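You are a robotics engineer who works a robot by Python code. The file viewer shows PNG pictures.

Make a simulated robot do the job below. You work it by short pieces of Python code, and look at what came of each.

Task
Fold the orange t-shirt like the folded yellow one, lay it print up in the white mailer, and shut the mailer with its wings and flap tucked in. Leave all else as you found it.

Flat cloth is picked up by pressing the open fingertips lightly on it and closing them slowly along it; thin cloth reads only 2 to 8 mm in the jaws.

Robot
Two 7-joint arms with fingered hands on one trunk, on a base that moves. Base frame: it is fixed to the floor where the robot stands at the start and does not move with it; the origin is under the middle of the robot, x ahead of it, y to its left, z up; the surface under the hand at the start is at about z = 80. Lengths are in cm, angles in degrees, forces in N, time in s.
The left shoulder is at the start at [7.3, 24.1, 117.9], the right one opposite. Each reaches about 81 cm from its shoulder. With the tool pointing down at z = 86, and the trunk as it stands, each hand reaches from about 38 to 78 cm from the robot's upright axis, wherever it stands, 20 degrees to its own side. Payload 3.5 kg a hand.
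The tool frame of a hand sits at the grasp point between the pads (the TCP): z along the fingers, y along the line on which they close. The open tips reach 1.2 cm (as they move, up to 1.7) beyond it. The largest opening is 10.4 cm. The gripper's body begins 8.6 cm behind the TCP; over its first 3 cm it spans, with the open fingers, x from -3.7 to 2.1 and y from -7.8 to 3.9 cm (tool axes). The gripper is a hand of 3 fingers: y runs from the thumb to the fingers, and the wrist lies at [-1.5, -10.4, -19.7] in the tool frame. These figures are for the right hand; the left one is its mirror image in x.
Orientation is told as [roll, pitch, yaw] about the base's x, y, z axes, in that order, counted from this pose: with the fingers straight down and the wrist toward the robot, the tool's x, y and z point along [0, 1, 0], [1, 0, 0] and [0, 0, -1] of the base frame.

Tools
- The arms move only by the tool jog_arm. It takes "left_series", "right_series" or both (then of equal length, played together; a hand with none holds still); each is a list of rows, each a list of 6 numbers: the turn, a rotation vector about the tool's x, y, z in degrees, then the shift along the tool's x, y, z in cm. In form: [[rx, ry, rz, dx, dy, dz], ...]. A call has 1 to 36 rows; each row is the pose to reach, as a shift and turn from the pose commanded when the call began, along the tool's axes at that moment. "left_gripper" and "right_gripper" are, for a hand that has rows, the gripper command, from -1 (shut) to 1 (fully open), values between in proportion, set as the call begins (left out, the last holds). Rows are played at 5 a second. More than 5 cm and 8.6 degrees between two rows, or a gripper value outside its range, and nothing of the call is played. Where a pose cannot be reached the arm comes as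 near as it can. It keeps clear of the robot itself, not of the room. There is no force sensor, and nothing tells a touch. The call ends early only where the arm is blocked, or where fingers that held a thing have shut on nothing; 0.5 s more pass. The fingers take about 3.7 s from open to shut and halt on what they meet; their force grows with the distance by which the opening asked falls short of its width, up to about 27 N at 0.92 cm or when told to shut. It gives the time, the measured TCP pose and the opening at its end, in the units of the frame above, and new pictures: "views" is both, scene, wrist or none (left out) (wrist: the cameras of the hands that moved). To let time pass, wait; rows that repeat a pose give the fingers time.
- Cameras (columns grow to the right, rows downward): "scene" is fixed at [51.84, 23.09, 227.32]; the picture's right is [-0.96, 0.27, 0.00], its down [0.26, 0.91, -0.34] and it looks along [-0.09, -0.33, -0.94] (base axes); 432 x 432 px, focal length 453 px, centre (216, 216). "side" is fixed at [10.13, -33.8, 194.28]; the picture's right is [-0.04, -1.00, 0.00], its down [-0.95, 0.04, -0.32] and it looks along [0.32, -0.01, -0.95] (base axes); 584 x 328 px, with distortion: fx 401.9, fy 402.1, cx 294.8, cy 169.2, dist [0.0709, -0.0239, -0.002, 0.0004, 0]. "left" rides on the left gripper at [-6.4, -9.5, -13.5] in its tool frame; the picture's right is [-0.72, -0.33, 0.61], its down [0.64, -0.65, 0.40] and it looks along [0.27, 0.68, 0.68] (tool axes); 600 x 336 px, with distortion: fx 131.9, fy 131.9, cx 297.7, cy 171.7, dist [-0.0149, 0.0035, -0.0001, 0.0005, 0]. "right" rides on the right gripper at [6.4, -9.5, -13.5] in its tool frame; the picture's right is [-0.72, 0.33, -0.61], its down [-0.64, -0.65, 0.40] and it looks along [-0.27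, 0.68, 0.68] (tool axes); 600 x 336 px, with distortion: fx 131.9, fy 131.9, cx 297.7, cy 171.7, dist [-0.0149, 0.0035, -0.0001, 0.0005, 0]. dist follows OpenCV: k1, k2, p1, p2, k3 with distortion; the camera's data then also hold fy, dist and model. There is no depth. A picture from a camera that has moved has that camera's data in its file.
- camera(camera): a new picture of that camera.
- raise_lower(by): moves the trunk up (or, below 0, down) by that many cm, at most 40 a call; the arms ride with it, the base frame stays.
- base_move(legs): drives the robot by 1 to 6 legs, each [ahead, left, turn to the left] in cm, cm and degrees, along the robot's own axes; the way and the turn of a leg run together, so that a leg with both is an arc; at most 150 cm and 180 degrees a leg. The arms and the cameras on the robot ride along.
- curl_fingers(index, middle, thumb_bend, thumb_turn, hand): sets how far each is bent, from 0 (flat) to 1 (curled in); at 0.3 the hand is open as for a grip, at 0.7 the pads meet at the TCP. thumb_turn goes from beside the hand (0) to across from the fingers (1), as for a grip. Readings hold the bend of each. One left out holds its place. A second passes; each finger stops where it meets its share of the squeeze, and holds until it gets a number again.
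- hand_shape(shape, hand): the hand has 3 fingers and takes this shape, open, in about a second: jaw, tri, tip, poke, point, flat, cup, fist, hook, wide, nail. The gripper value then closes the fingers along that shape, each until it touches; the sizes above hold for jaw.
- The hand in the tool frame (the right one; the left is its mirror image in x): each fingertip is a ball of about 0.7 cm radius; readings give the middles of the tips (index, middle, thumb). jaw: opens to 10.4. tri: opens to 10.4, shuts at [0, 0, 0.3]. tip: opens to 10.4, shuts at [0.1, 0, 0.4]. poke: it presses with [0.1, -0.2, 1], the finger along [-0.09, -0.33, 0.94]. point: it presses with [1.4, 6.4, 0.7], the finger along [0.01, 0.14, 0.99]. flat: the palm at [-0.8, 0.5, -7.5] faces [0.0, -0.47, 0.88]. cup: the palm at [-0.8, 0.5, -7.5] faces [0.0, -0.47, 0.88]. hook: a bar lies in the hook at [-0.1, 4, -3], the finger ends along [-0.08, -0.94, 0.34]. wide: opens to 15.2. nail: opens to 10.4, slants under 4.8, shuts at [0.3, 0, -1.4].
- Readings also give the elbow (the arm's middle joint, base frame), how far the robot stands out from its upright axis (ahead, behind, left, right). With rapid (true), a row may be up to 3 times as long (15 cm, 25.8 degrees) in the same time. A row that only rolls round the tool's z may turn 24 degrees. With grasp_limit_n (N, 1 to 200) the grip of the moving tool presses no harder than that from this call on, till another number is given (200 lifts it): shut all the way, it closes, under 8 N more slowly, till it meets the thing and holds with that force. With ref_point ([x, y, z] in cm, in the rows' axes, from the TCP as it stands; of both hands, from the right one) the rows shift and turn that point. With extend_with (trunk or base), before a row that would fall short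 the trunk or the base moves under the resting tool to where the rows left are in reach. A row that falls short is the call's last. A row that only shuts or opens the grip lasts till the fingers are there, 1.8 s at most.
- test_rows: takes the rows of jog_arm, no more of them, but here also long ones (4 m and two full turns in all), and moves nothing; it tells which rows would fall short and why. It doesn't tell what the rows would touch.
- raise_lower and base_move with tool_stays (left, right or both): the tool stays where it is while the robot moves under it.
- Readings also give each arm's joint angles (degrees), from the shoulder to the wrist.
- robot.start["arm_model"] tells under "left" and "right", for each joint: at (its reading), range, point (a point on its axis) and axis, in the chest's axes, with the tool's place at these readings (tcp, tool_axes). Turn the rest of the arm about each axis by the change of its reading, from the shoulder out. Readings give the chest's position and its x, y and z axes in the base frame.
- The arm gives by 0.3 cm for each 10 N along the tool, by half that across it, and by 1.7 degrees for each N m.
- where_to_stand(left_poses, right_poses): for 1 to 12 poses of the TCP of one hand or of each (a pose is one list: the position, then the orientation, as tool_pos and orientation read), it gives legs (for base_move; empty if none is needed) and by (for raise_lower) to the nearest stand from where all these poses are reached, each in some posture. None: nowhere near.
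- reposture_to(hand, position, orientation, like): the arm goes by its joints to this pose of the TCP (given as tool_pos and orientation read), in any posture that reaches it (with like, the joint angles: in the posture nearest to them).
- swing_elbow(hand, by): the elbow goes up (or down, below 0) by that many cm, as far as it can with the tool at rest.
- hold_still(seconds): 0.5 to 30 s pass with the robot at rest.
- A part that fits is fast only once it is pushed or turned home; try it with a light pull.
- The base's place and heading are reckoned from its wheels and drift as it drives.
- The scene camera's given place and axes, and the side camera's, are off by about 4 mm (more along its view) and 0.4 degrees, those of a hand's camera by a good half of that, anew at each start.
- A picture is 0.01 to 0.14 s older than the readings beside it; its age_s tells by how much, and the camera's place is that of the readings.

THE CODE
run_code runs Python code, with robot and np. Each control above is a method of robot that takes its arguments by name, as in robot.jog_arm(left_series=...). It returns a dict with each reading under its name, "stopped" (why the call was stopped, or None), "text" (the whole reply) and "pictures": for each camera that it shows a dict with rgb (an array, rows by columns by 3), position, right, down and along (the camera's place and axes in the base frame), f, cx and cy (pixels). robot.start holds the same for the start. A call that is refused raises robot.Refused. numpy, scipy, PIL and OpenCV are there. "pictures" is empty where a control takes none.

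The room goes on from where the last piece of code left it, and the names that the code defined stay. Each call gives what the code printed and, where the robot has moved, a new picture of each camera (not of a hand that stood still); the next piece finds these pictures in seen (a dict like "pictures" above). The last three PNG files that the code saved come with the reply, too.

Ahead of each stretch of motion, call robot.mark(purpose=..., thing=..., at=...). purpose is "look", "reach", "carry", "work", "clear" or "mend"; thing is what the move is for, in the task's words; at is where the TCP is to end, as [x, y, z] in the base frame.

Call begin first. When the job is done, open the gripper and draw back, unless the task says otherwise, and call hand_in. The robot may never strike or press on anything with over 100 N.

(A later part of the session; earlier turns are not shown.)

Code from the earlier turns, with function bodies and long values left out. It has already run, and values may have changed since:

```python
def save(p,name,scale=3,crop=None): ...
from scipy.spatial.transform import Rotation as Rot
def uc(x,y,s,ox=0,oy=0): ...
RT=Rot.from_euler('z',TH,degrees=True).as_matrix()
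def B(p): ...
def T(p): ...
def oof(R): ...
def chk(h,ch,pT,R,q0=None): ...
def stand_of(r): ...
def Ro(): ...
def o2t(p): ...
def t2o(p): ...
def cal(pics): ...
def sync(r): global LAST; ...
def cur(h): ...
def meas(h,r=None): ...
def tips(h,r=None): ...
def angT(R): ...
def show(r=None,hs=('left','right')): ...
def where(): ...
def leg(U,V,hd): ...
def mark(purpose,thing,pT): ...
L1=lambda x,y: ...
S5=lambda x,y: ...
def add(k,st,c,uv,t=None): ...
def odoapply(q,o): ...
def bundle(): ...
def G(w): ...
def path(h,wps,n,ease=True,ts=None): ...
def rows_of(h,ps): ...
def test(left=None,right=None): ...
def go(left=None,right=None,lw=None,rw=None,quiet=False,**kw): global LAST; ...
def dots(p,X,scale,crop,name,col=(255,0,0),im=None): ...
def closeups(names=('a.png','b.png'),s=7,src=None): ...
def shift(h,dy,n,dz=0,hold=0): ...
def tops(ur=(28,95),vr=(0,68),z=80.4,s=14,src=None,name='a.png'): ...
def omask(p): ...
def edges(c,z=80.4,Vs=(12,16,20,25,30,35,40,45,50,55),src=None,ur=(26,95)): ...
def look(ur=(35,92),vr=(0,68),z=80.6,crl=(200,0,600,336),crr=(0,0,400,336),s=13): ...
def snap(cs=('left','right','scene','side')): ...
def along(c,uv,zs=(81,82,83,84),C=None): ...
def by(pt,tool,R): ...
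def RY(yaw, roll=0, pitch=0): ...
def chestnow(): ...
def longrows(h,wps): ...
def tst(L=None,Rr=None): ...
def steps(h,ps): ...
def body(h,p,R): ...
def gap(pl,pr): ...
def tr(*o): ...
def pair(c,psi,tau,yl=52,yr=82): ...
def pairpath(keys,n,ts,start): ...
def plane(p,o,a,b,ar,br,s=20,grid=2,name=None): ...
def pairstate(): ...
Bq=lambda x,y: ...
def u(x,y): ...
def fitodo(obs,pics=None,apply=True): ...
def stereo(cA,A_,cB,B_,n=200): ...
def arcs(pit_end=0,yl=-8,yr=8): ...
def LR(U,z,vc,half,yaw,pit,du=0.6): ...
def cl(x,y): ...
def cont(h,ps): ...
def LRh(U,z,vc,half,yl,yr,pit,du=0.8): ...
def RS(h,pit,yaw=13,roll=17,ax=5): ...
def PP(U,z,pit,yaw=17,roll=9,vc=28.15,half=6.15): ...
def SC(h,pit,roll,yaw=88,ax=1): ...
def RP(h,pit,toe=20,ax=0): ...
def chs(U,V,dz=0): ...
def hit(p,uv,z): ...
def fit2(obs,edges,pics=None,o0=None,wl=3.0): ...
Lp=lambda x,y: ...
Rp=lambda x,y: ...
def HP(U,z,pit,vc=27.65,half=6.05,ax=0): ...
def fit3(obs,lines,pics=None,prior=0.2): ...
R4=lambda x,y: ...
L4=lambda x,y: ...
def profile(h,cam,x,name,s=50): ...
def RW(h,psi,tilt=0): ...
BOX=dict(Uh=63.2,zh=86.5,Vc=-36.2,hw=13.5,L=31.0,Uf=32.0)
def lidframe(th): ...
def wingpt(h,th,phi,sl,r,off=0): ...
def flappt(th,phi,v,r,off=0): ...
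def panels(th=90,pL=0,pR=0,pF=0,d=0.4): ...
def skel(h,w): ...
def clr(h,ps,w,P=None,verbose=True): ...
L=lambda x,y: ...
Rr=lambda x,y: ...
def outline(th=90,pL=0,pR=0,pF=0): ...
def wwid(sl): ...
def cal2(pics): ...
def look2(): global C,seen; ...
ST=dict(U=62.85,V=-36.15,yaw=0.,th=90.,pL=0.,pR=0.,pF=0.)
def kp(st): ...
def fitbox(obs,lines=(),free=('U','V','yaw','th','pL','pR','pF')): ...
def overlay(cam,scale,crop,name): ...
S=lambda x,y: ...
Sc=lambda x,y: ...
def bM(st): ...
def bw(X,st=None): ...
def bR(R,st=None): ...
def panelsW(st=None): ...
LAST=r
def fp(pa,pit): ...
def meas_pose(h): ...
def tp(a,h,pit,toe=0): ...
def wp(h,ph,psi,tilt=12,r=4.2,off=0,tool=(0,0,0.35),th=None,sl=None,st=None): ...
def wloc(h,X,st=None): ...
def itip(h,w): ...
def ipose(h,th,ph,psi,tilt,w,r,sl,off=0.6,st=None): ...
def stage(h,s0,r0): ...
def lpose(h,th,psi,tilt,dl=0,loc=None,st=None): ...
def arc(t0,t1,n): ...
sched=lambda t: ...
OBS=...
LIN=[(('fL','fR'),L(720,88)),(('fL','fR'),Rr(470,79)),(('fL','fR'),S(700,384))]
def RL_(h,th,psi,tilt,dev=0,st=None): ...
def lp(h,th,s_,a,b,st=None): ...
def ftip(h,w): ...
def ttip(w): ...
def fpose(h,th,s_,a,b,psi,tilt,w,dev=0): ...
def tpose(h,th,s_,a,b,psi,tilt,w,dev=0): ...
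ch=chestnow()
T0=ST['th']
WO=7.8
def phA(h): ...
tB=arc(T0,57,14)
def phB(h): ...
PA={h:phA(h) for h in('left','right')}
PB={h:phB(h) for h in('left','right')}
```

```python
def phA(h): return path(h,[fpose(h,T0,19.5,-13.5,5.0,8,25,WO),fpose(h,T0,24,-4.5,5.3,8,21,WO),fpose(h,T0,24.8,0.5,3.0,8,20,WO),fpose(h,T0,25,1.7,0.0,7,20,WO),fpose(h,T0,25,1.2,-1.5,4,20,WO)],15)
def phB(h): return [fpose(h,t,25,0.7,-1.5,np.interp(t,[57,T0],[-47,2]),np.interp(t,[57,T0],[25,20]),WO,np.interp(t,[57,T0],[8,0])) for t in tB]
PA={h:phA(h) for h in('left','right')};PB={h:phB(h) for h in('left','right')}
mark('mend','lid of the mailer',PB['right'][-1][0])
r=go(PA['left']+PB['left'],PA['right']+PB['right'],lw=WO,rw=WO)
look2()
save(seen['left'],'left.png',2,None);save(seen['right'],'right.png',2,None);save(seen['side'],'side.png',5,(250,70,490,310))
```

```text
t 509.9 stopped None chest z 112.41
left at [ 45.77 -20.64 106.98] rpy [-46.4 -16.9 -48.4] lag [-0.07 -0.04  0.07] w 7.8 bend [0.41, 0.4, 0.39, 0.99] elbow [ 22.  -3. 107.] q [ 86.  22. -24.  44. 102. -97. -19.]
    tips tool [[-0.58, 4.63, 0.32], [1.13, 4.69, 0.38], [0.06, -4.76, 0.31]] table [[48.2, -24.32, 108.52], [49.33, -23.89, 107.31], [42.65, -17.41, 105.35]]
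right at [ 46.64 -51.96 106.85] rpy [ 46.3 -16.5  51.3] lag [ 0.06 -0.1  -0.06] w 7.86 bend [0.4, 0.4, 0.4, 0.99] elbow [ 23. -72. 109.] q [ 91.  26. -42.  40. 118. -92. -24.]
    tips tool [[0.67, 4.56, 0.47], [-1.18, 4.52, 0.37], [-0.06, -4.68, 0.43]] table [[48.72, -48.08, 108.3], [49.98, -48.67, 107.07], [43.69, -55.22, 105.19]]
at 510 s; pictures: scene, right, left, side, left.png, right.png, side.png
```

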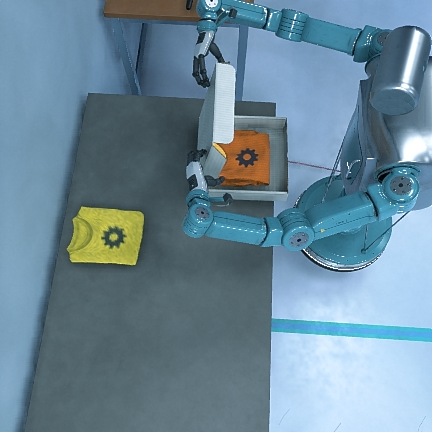

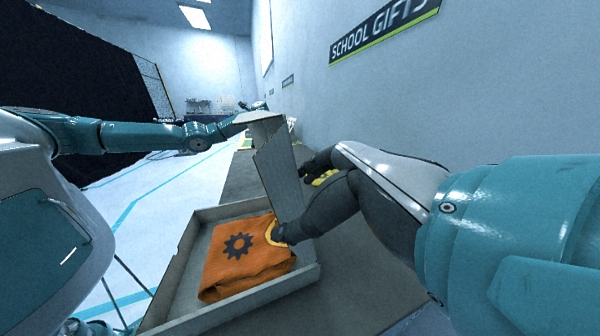

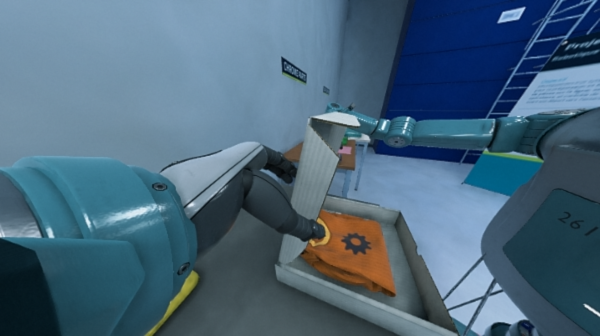

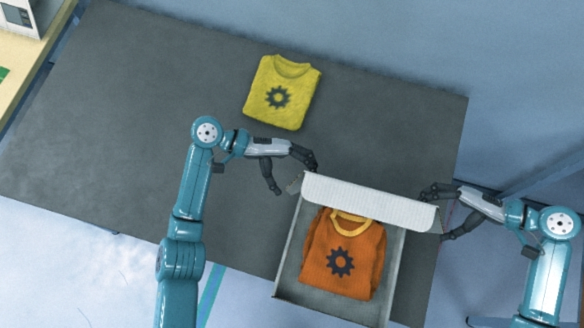

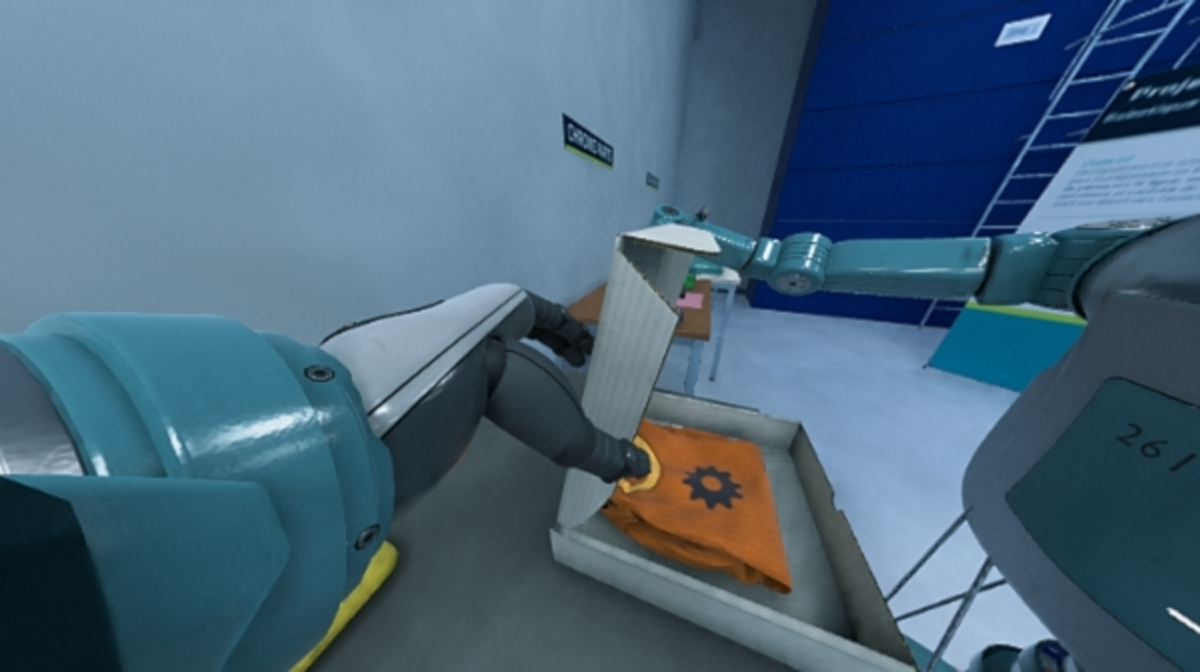

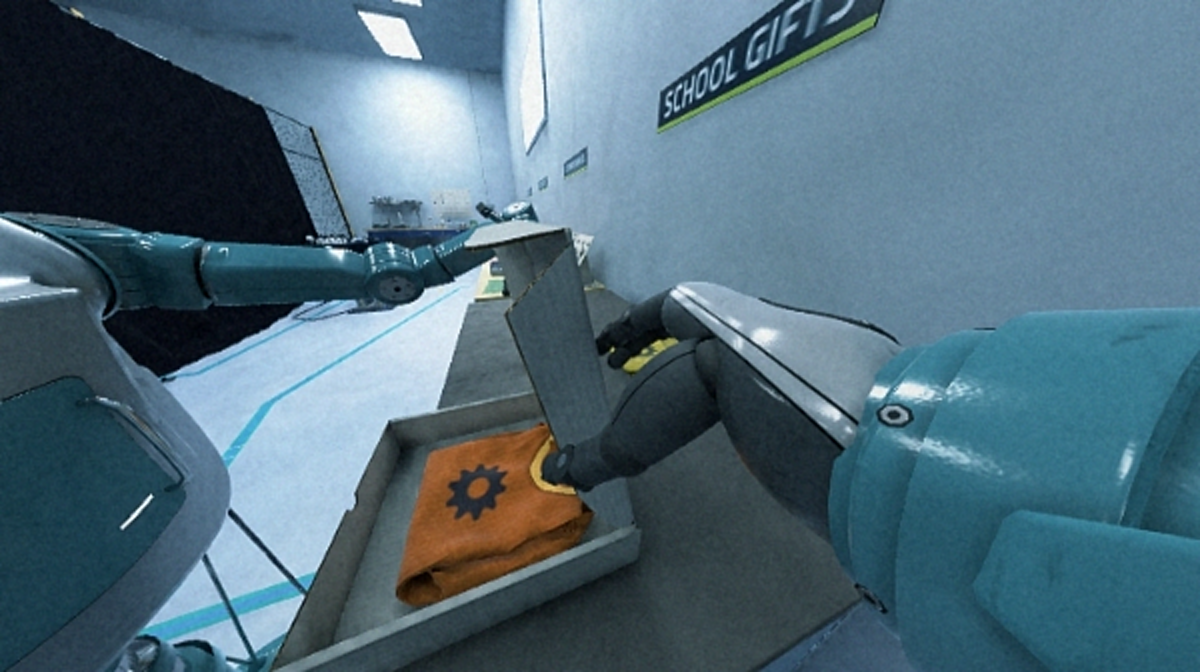

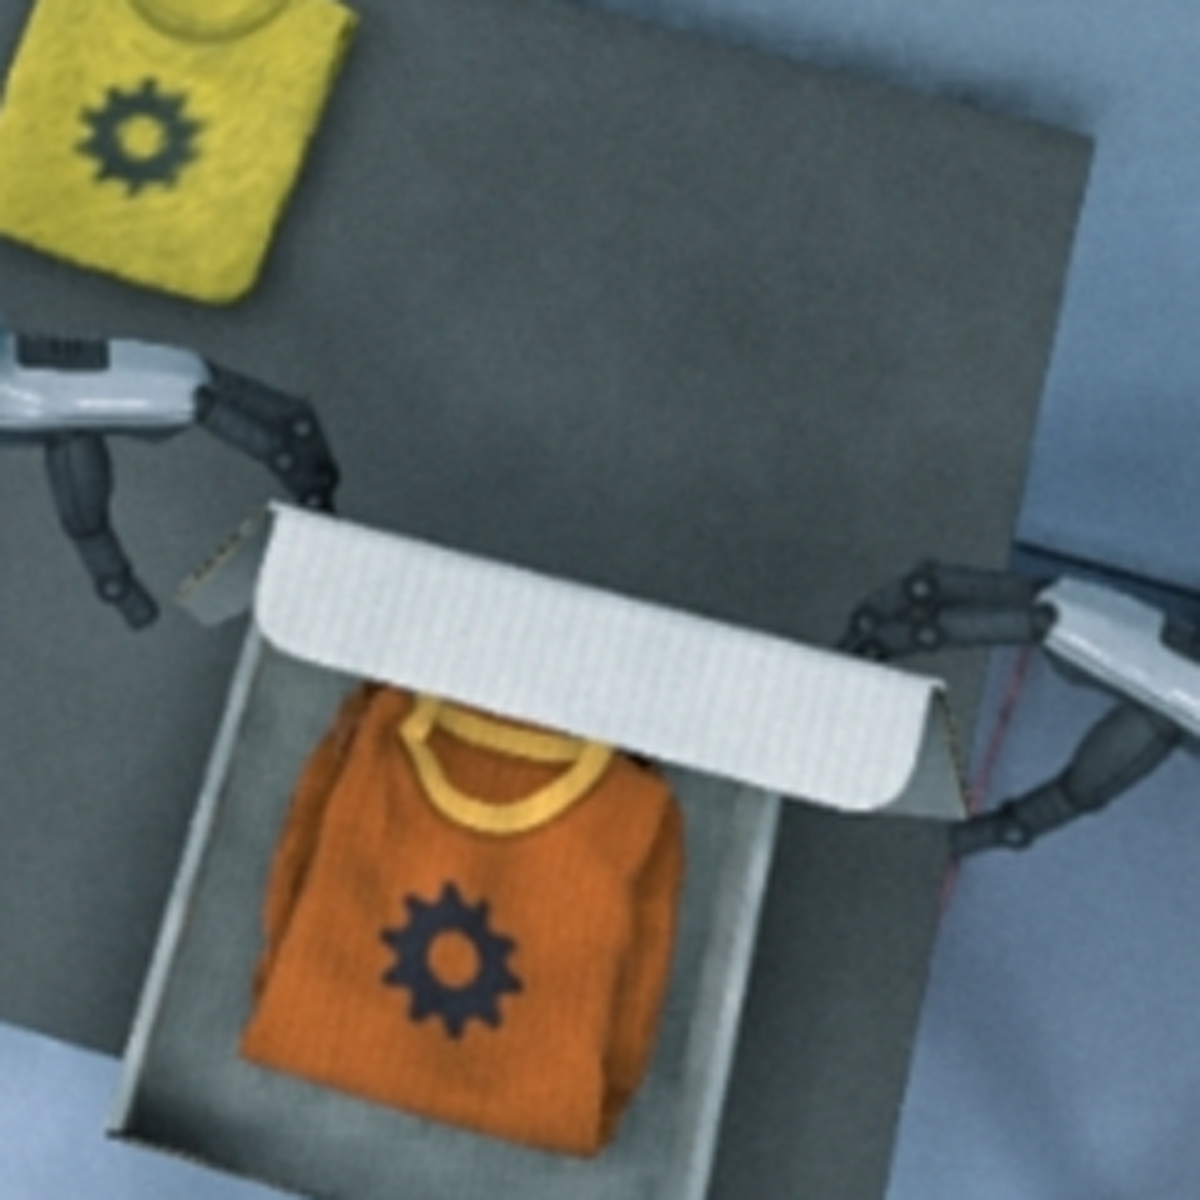

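```python
ST.update(th=78,U=52,yaw=1)
OBS=[('bfr',L(802,422)),('bfl',Rr(388,420)),('bfl',S(106,1132)),('hL',L(556,528)),('hR',Rr(636,526)),
 ('wL',L(679,319)),('wR',Rr(505,315)),('wL',S(174,601)),('wR',S(973,817)),('nL',L(617,235)),('nR',Rr(570,229)),('nL',S(271,505)),('nR',S(945,683))]
LIN=[(('fL','fR'),S(600,743)),(('fL','fR'),S(350,676))]
fitbox(OBS,LIN,free=('U','V','yaw','th','pL','pR','pF'))
for h in('left','right'): print(h,[wloc(h,x).round(2) for x in tips(h,LAST)])
print(kp(ST)['bfl'],kp(ST)['bfr'])
overlay('left',3,(200,80,500,336),'left.png');overlay('right',3,(100,80,400,336),'right.png')
tops((10,70),(-60,-12),86.5,12,name='tops.png')
```

```text
{'U': 52.23, 'V': -36.04, 'yaw': 1.38, 'th': 78.62, 'pL': 55.22, 'pR': 57.4, 'pF': 92.95, 'dz': 0.0, 'pitch': 0.0, 'roll': 0.0} res [ 0.4 -1.   0.8 -0.4 -0.2  1.8 -0.2 -0.9 -0.2 -1.   0.5  0.1  0.2  0.2 -0.3 -0.6 -0.1  1.   0.5 -0.8  0.1  0.7  0.3 -0.2 -0.3  0.2  1.1  1.6]
left [array([22.37, -0.68, -1.79]), array([20.96, -1.56, -1.39]), array([20.33,  5.22,  5.25])]
right [array([22.17, -0.58, -1.65]), array([20.72, -1.56, -1.02]), array([20.15,  5.13,  5.37])]
[ 20.38 -21.9   86.5 ] [ 21.1  -51.69  86.5 ]
at 510 s; pictures: left.png, right.png, tops.png
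```

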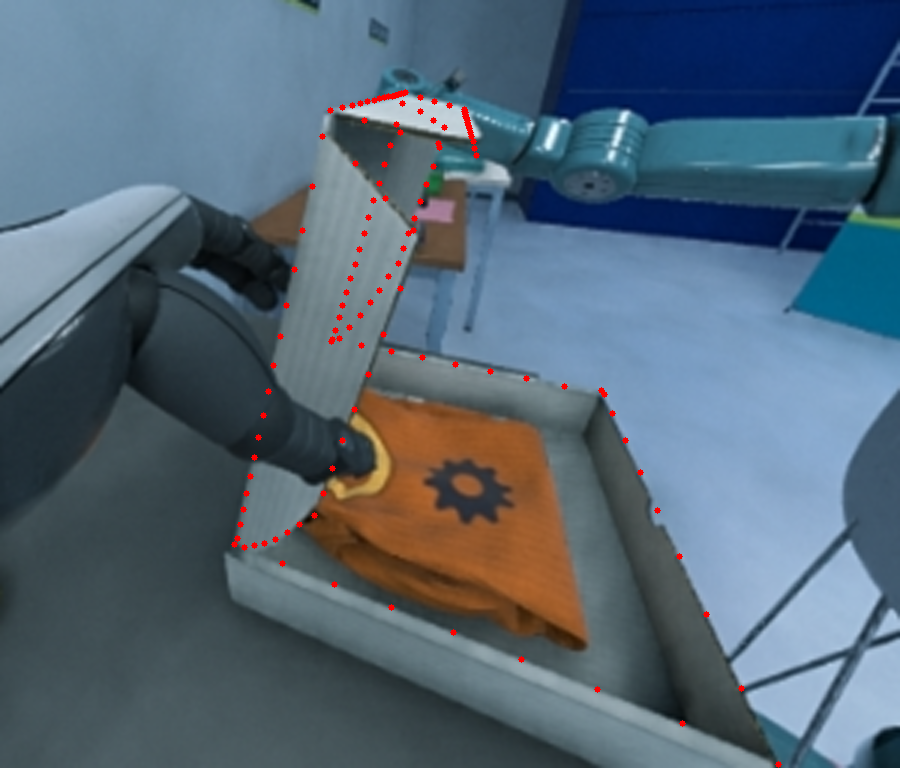

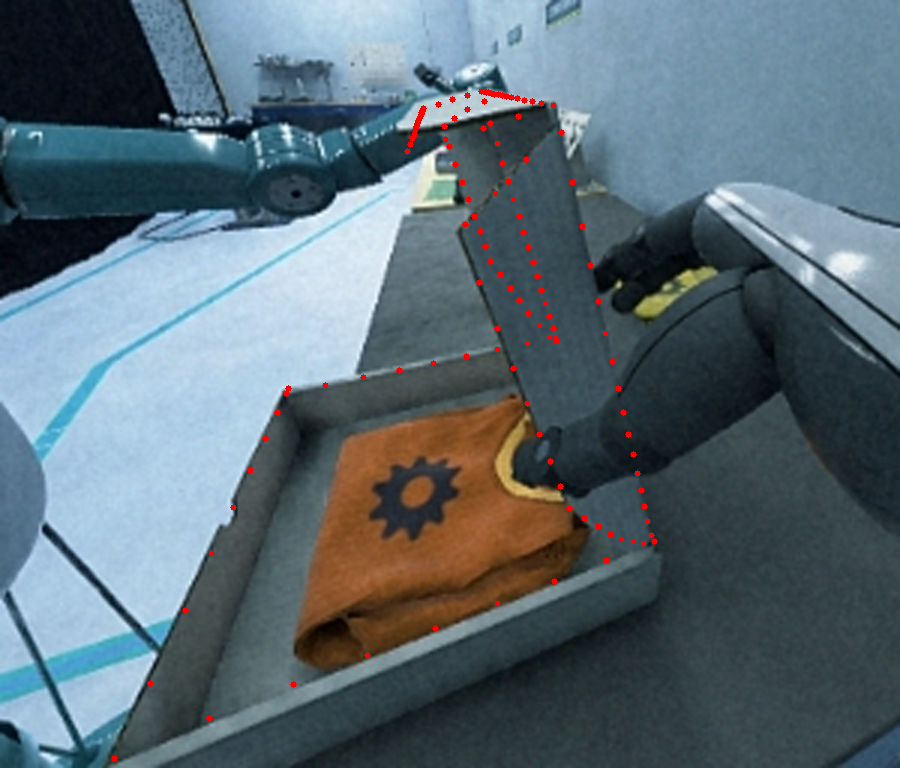

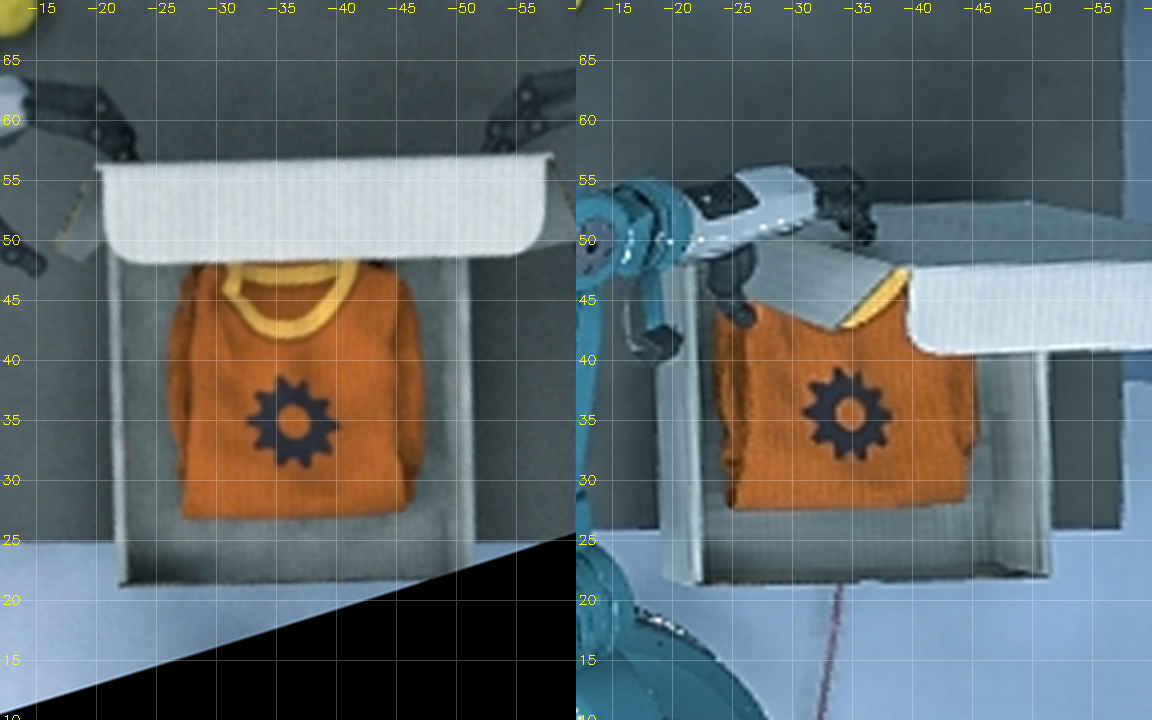

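```python
from scipy.optimize import brentq
def ttip(w): return np.array([0,-np.interp(w,[0,3.3,5,6.3,7.8,10.4],[0.8,2.45,3.35,3.95,4.7,6]),0.34])
def ntool(th,st=None): O,s,n=lidframe(th);return bM(st or ST)@n
def wfor(h,psi,tilt,dev,da):
    R=RL_(h,60,psi,tilt,dev);n=ntool(60);return brentq(lambda w:T(R@(itip(h,w)-ttip(w)))@n-da,0,12)
def tpose(h,th,s_,a,b,psi,tilt,w,dev=0,st=None): return by(lp(h,th,s_,a,b,st),ttip(w),RL_(h,th,psi,tilt,dev,st))
ch=chestnow()
for psi,tilt,dev in((-47,40,0),(-50,40,-8),(-52,45,-8),(-55,45,-10),(-55,50,-5)):
    w=wfor('left',psi,tilt,dev,4.05);R=RL_('left',ST['th'],psi,tilt,dev)
    nw=bw(wingpt('left',ST['th'],57,20,4,1))-bw(wingpt('left',ST['th'],57,20,4,0));d=-(R.T@B(nw))
    p,R=tpose('left',ST['th'],24,-3.4,3.2,psi,tilt,w,dev)
    print((psi,tilt,dev),'w %.1f'%w,'contact dir',d.round(2),'nail %.2f'%(-0.45*d[1]+0.8*d[2]+0.35*abs(d[0])),'index',wloc('left',p+T(R@itip('left',w))).round(1))
    for h in('left','right'):
        p,R=tpose(h,ST['th'],24,-3.4,3.2,psi,tilt,w,dev);chk(h,ch,p.round(1),R,np.array(LAST[h+'_joint angles']))
```

```text
(-47, 40, 0) w 4.9 contact dir [-0.62  0.24  0.74] nail 0.70 index [24.4 -0.6 -1.8]
left [ 46.2 -21.6 110. ] err 0.00 margin 21 [ 96.  23. -39.  43. 105. -94. -11.] elbow [ 22.  -2. 111.]
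right [ 46.9 -50.8 110. ] err 0.00 margin 23 [ 99.  24. -48.  41. 113. -92. -14.] elbow [ 23. -71. 113.]
(-50, 40, -8) w 5.4 contact dir [-0.67  0.3   0.68] nail 0.65 index [25.  -0.6 -2.4]
left [ 46.1 -21.9 110.3] err 0.00 margin 23 [ 95.  24. -39.  49. 104. -92. -16.] elbow [ 22.  -2. 111.]
right [ 46.8 -50.4 110.3] err 0.00 margin 25 [ 98.  26. -47.  47. 112. -90. -18.] elbow [ 23. -72. 112.]
(-52, 45, -8) w 5.8 contact dir [-0.72  0.33  0.61] nail 0.59 index [25.  -0.7 -2.9]
left [ 46.1 -22.2 110.4] err 0.00 margin 24 [ 96.  25. -41.  52. 103. -91. -17.] elbow [ 22.  -2. 111.]
right [ 46.8 -50.2 110.4] err 0.00 margin 27 [ 99.  27. -49.  50. 110. -88. -19.] elbow [ 23. -72. 113.]
(-55, 45, -10) w 6.5 contact dir [-0.72  0.38  0.58] nail 0.55 index [25.1 -0.6 -3.6]
left [ 46.1 -22.5 110.4] err 0.00 margin 23 [ 97.  24. -42.  50. 103. -92. -21.] elbow [ 22.  -2. 112.]
right [ 46.7 -49.8 110.4] err 0.00 margin 26 [100.  25. -50.  48. 110. -89. -23.] elbow [ 23. -72. 113.]
(-55, 50, -5) w 6.4 contact dir [-0.74  0.38  0.56] nail 0.54 index [24.7 -0.6 -3.5]
left [ 46.1 -22.5 110.3] err 0.00 margin 22 [ 99.  24. -44.  49. 102. -93. -19.] elbow [ 22.  -2. 113.]
right [ 46.8 -49.8 110.3] err 0.00 margin 25 [102.  25. -53.  48. 110. -90. -21.] elbow [ 23. -71. 114.]
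at 510 s; pictures: none, as the robot has not moved
```

```python
WC=6.4;TI=48;DV=-8
def cpose(h,th,s_,b,psi,tilt=TI,dev=DV,ai=0.62,st=None):
    R=RL_(h,th,psi,tilt,dev,st);da=T(R@(itip(h,WC)-ttip(WC)))@ntool(th,st)
    return tpose(h,th,s_,ai-da,b,psi,tilt,WC,dev,st)
T0=ST['th']
PC={h:path(h,[cpose(h,T0,23.5,3.9,-55),cpose(h,T0,23.8,2.6,-54.3),cpose(h,T0,23.8,0.9,-51.5),cpose(h,T0,23.8,-0.7,-49.5)],17,ts=np.array([7,9.5,13,17.]),ease=False) for h in('left','right')}
for h in PC:
    print(steps(h,PC[h]));print([wloc(h,p+T(R@ttip(WC))).round(1).tolist() for p,R in PC[h][::2]]);print([wloc(h,p+T(R@itip(h,WC))).round(1).tolist() for p,R in PC[h][::2]])
    P_=panelsW();P_.pop('lid');clr(h,PC[h][:10],[7.3,6.8]+[WC]*8,P_)
if test(PC['left'],PC['right']):
    mark('work','wings of the mailer',PC['right'][-1][0])
    r=go(PC['left'],PC['right'],lw=WC,rw=WC,grasp_limit_n=200)
    look2()
    for h in('left','right'): print(h,[wloc(h,x).round(2) for x in tips(h,LAST)])
    save(seen['left'],'left.png',2,None);save(seen['right'],'right.png',2,None);save(seen['side'],'side.png',5,(250,88,490,328))
```

```text
(np.float64(0.63), np.float64(4.94))
[[21.0, 4.4, 4.8], [22.1, 3.9, 4.7], [23.0, 3.6, 4.4], [23.5, 3.4, 3.9], [23.8, 3.5, 2.9], [23.8, 3.6, 1.8], [23.8, 3.8, 0.9], [23.8, 3.9, 0.1], [23.8, 4.0, -0.7]]
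[[22.6, -0.3, -1.4], [23.4, -0.4, -1.8], [24.0, -0.5, -2.3], [24.4, -0.6, -2.8], [24.7, -0.6, -3.8], [24.8, -0.6, -4.8], [24.8, -0.6, -5.6], [24.8, -0.6, -6.3], [24.8, -0.6, -7.0]]
left ['1.0 in/wl', '0.9 in/wl', '0.9 th/wl', '0.8 th/wl', '0.8 th/wl', '0.6 th/wl', '0.4 th/wl', '0.1 th/wl', '-0.4 th/wl', '-0.7 th/wl']
(np.float64(0.63), np.float64(4.94))
[[21.0, 4.4, 4.9], [22.1, 3.9, 4.8], [23.0, 3.6, 4.4], [23.5, 3.4, 3.9], [23.8, 3.5, 2.9], [23.8, 3.6, 1.8], [23.8, 3.8, 0.9], [23.8, 4.0, 0.1], [23.8, 4.1, -0.7]]
[[22.6, -0.3, -1.3], [23.4, -0.4, -1.7], [24.0, -0.5, -2.2], [24.4, -0.6, -2.8], [24.7, -0.6, -3.8], [24.7, -0.6, -4.8], [24.8, -0.6, -5.6], [24.8, -0.6, -6.3], [24.8, -0.6, -7.0]]
right ['0.9 in/wr', '0.9 in/wr', '0.9 in/wr', '1.1 th/wr', '1.0 th/wr', '0.8 th/wr', '0.6 th/wr', '0.2 th/wr', '-0.3 th/wr', '-0.6 th/wr']
['every row is in reach']
t 513.9 stopped None chest z 112.35
left at [ 45.78 -26.07 110.17] rpy [-26.8 -12.3 -50. ] lag [-0.09  0.11  0.03] w 6.27 bend [0.46, 0.46, 0.47, 1.0] elbow [ 22.  -3. 109.] q [ 90.  21. -32.  62.  91. -90.  -8.]
    tips tool [[-0.58, 3.89, 0.41], [1.09, 3.88, 0.37], [0.11, -4.02, 0.31]] table [[47.7, -29.45, 110.9], [48.95, -28.59, 110.19], [43.27, -23.15, 108.99]]
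right at [ 46.38 -46.46 110.14] rpy [ 27.2 -12.3  52.7] lag [ 0.05 -0.27 -0.  ] w 6.42 bend [0.45, 0.45, 0.45, 1.0] elbow [ 23. -72. 112.] q [ 97.  27. -50.  60. 106. -81. -11.]
    tips tool [[0.63, 3.92, 0.35], [-1.11, 3.87, 0.34], [-0.03, -4.01, 0.27]] table [[48.13, -42.97, 110.95], [49.44, -43.82, 110.17], [43.97, -49.48, 109.04]]
left [array([24.83, -0.54, -6.91]), array([23.89, -1.64, -6.08]), array([23.81,  4.03, -0.49])]
right [array([24.86, -0.65, -6.77]), array([23.84, -1.76, -5.89]), array([23.84,  3.96, -0.37])]
at 514 s; pictures: scene, right, left, side, left.png, right.png, side.png
```

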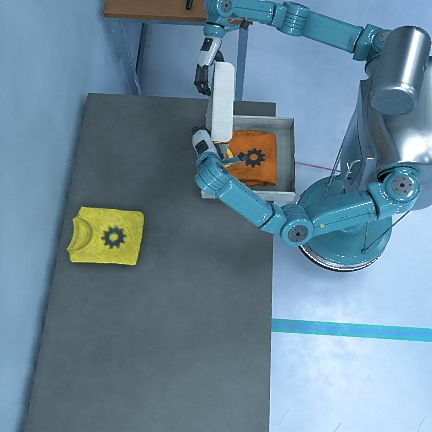

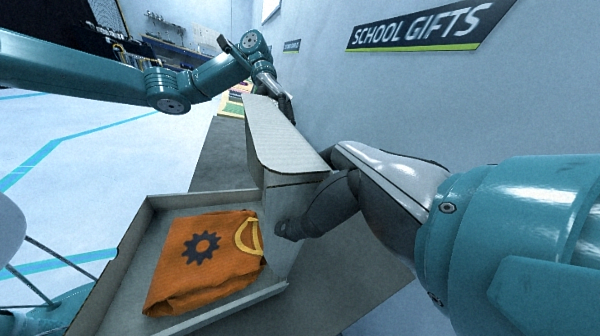

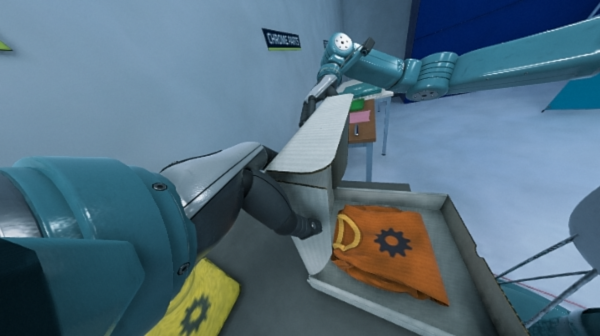

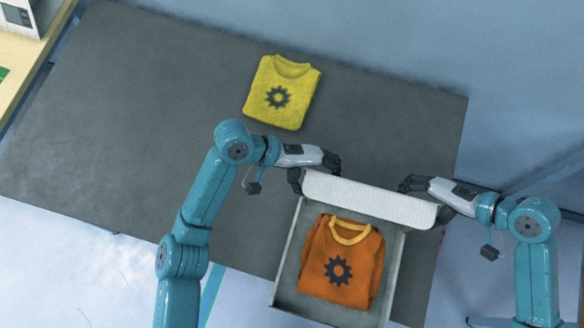

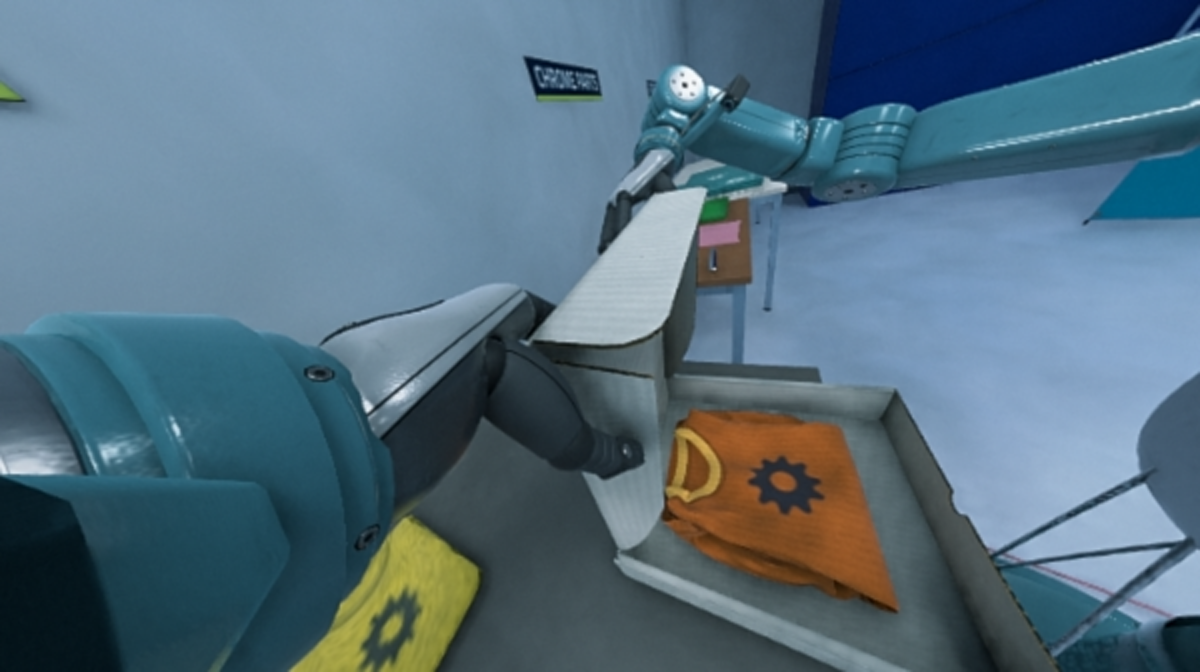

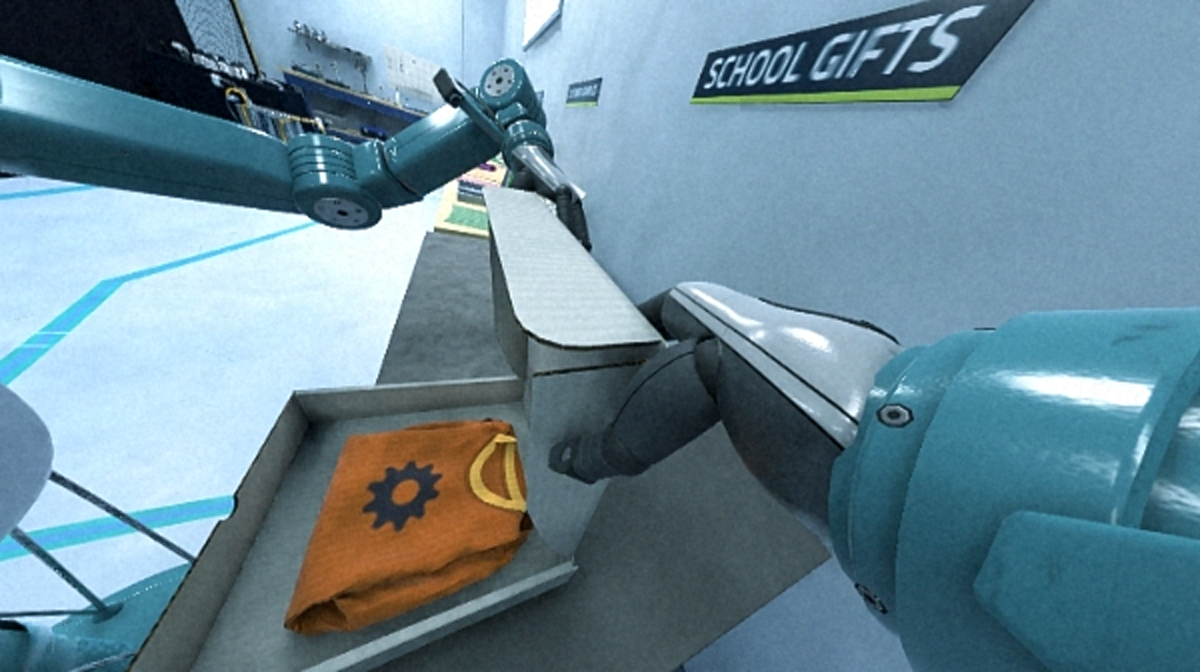

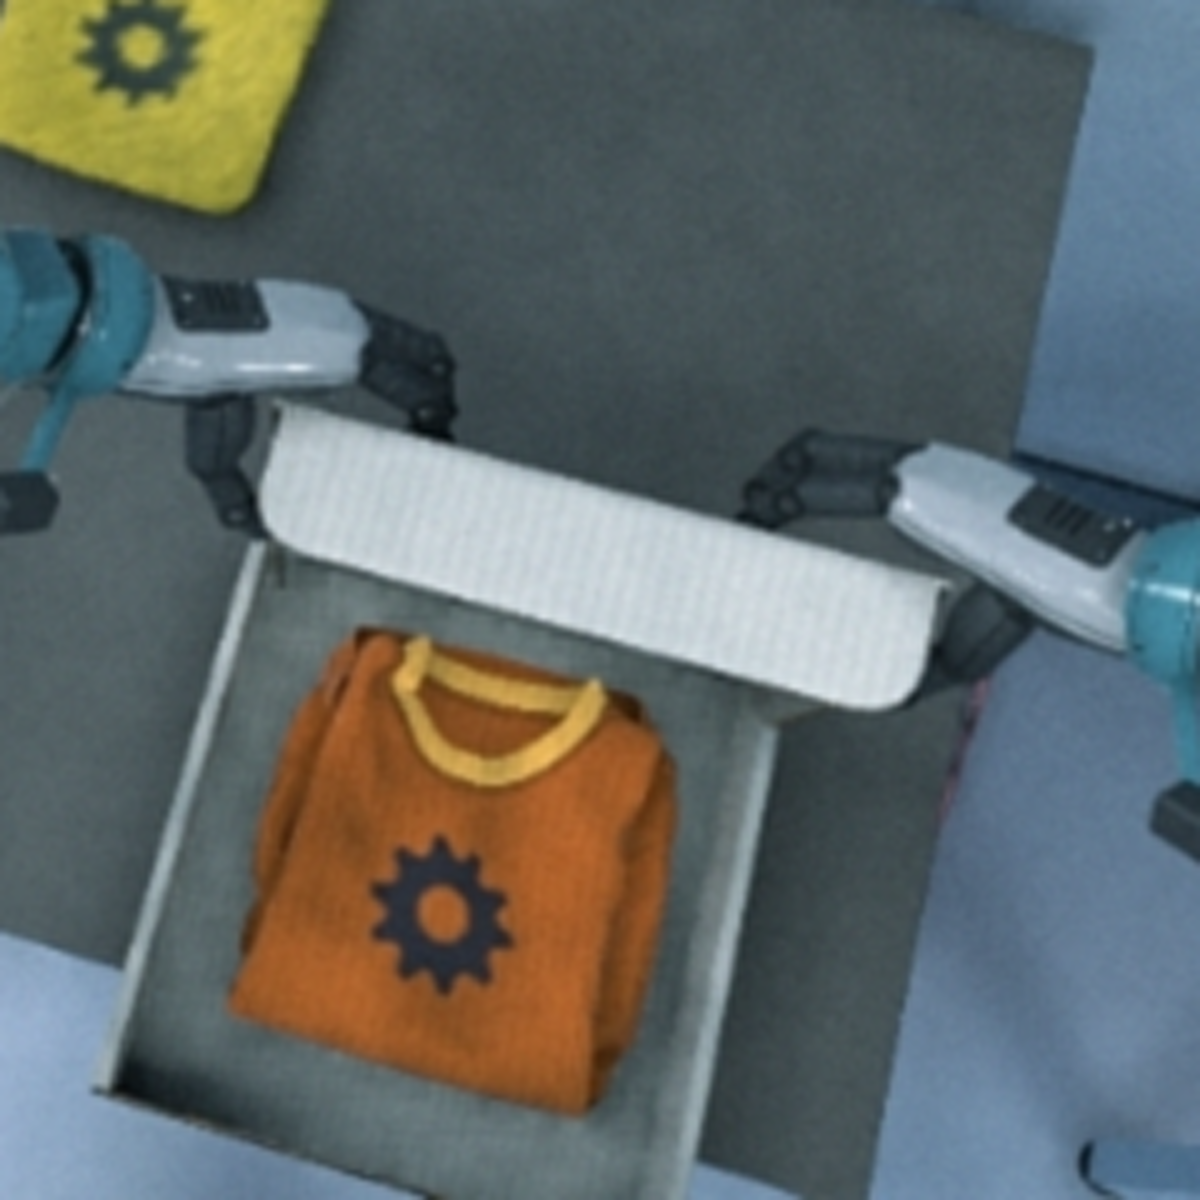

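```python
S=lambda x,y:('side',uc(x,y,5,250,88))
ST.update(th=84,U=50,pL=105,pR=105)
OBS=[('bfr',L(896,388)),('bfl',Rr(293,391)),('bfl',S(91,1091)),('hL',L(617,553)),('hR',Rr(577,563)),
 ('wL',L(657,378)),('wR',Rr(532,375)),('nL',L(527,343)),('nR',Rr(663,342)),('nL',S(276,402)),('nR',S(950,582))]
LIN=[(('fL','fR'),S(600,643)),(('fL','fR'),S(350,575))]
fitbox(OBS,LIN,free=('U','V','yaw','th','pL','pR','pF'))
for h in('left','right'): print(h,[wloc(h,x).round(2) for x in tips(h,LAST)])
print(kp(ST)['bfl'],kp(ST)['bfr'])
def lidpose(st):
    O,s,n=lidframe(st['th']);M=bM(st)@Rot.from_euler('y',-(90-st['th']),degrees=True).as_matrix();return bw(O,st),M
def grab():
    O,M=lidpose(ST);return {h:(M.T@(cur(h)[0]-O),M.T@RT.T@cur(h)[1]) for h in('left','right')}
def carried(h,st,G_,ds=0,db=0):
    O,M=lidpose(st);a,R=G_[h];return (O+M@(a+np.array([0,db*(1 if h=='left' else -1),ds])),RT@M@R)
G_=grab();print({h:G_[h][0] for h in G_})
T0=ST['th'];U0=ST['U']
def plan_state(t): return dict(ST,th=t,U=np.interp(t,[18,26,40,55,62],[61.6,60.3,56.0,U0+1.0,U0]),yaw=np.interp(t,[20,55],[0.3,ST['yaw']]))
ths=np.concatenate([arc(T0,64,7),arc(64,30,14),arc(30,14,7)])
PD={h:[carried(h,plan_state(t),G_,-0.15) for t in ths] for h in G_}
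print(steps('left',PD['left']));test(PD['left'],PD['right'])
for h in PD:
    o=[]
    for t,p in list(zip(ths,PD[h]))[-8:]:
        P_=panelsW(plan_state(t));P_.pop('lid');P_.pop('w'+h[0]);o+=clr(h,[p],WC,P_,False)
    print(o)
```

```text
{'U': 50.04, 'V': -36.29, 'yaw': 1.28, 'th': 83.37, 'pL': 106.65, 'pR': 110.54, 'pF': 98.0, 'dz': 0.0, 'pitch': 0.0, 'roll': 0.0} res [-0.2 -0.1  1.6 -0.4  0.8  1.  -0.2  2.2 -0.7 -0.9  1.8 -0.1 -2.  -0.2 -0.9  1.3  1.3  2.6  0.7  0.4  0.6  0.7  1.4  1.6]
left [array([24.54, -0.65, -6.72]), array([23.69, -1.83, -5.88]), array([23.14,  3.83, -0.31])]
right [array([24.58, -0.78, -6.96]), array([23.65, -1.97, -6.08]), array([23.17,  3.72, -0.55])]
[ 18.22 -22.09  86.5 ] [ 18.88 -51.89  86.5 ]
{'left': array([-1.19, 10.19, 23.99]), 'right': array([-1.17, -9.82, 23.99])}
(np.float64(1.43), np.float64(3.44))
['every row is in reach']
['0.4 pa/flap', '0.4 pa/flap', '0.4 pa/flap', '0.4 pa/flap', '0.4 pa/flap', '0.4 pa/flap', '0.4 pa/flap', '0.4 pa/flap']
['0.3 pa/flap', '0.3 pa/flap', '0.3 pa/flap', '0.3 pa/flap', '0.3 pa/flap', '0.3 pa/flap', '0.3 pa/flap', '0.3 pa/flap']
at 514 s; pictures: scene, side
```

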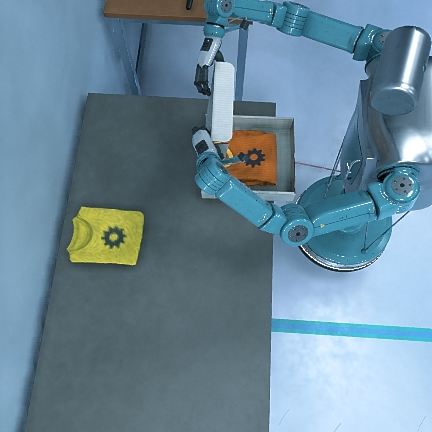

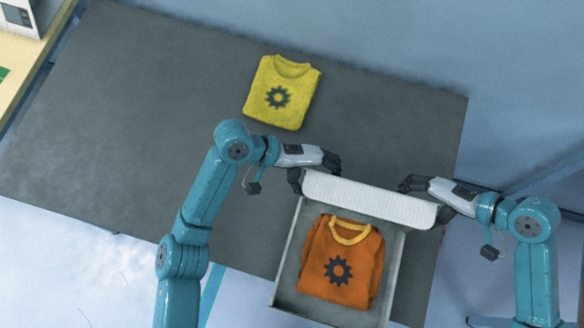

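```python
mark('work','lid of the mailer',PD['right'][-1][0])
r=go(PD['left'][:7],PD['right'][:7])
look2()
save(seen['left'],'left.png',2,None);save(seen['right'],'right.png',2,None);save(seen['scene'],'scene.png',6,(160,50,320,220))
```

```text
t 515.9 stopped None chest z 112.43
left at [ 38.22 -26.35 107.46] rpy [-10.5 -23.8 -54.9] lag [-0.08  0.    0.1 ] w 6.15 bend [0.45, 0.46, 0.48, 0.99] elbow [ 17.   3. 101.] q [ 71.  35. -27. 106.  86. -76.  -2.]
    tips tool [[-0.58, 3.89, 0.41], [1.09, 3.88, 0.37], [0.0, -3.82, 0.18]] table [[39.81, -29.73, 108.76], [41.21, -28.86, 108.51], [36.22, -23.57, 105.76]]
right at [ 38.75 -46.5  107.47] rpy [ 10.6 -23.6  57.5] lag [-0.02 -0.14  0.11] w 6.45 bend [0.45, 0.45, 0.45, 0.99] elbow [ 17. -81. 107.] q [ 83.  46. -47. 104.  98. -62.  -3.]
    tips tool [[0.63, 3.92, 0.35], [-1.11, 3.87, 0.34], [0.04, -3.96, 0.35]] table [[40.15, -43.02, 108.83], [41.63, -43.87, 108.53], [36.78, -49.39, 105.58]]
at 516 s; pictures: scene, right, left, side, left.png, right.png, scene.png
```

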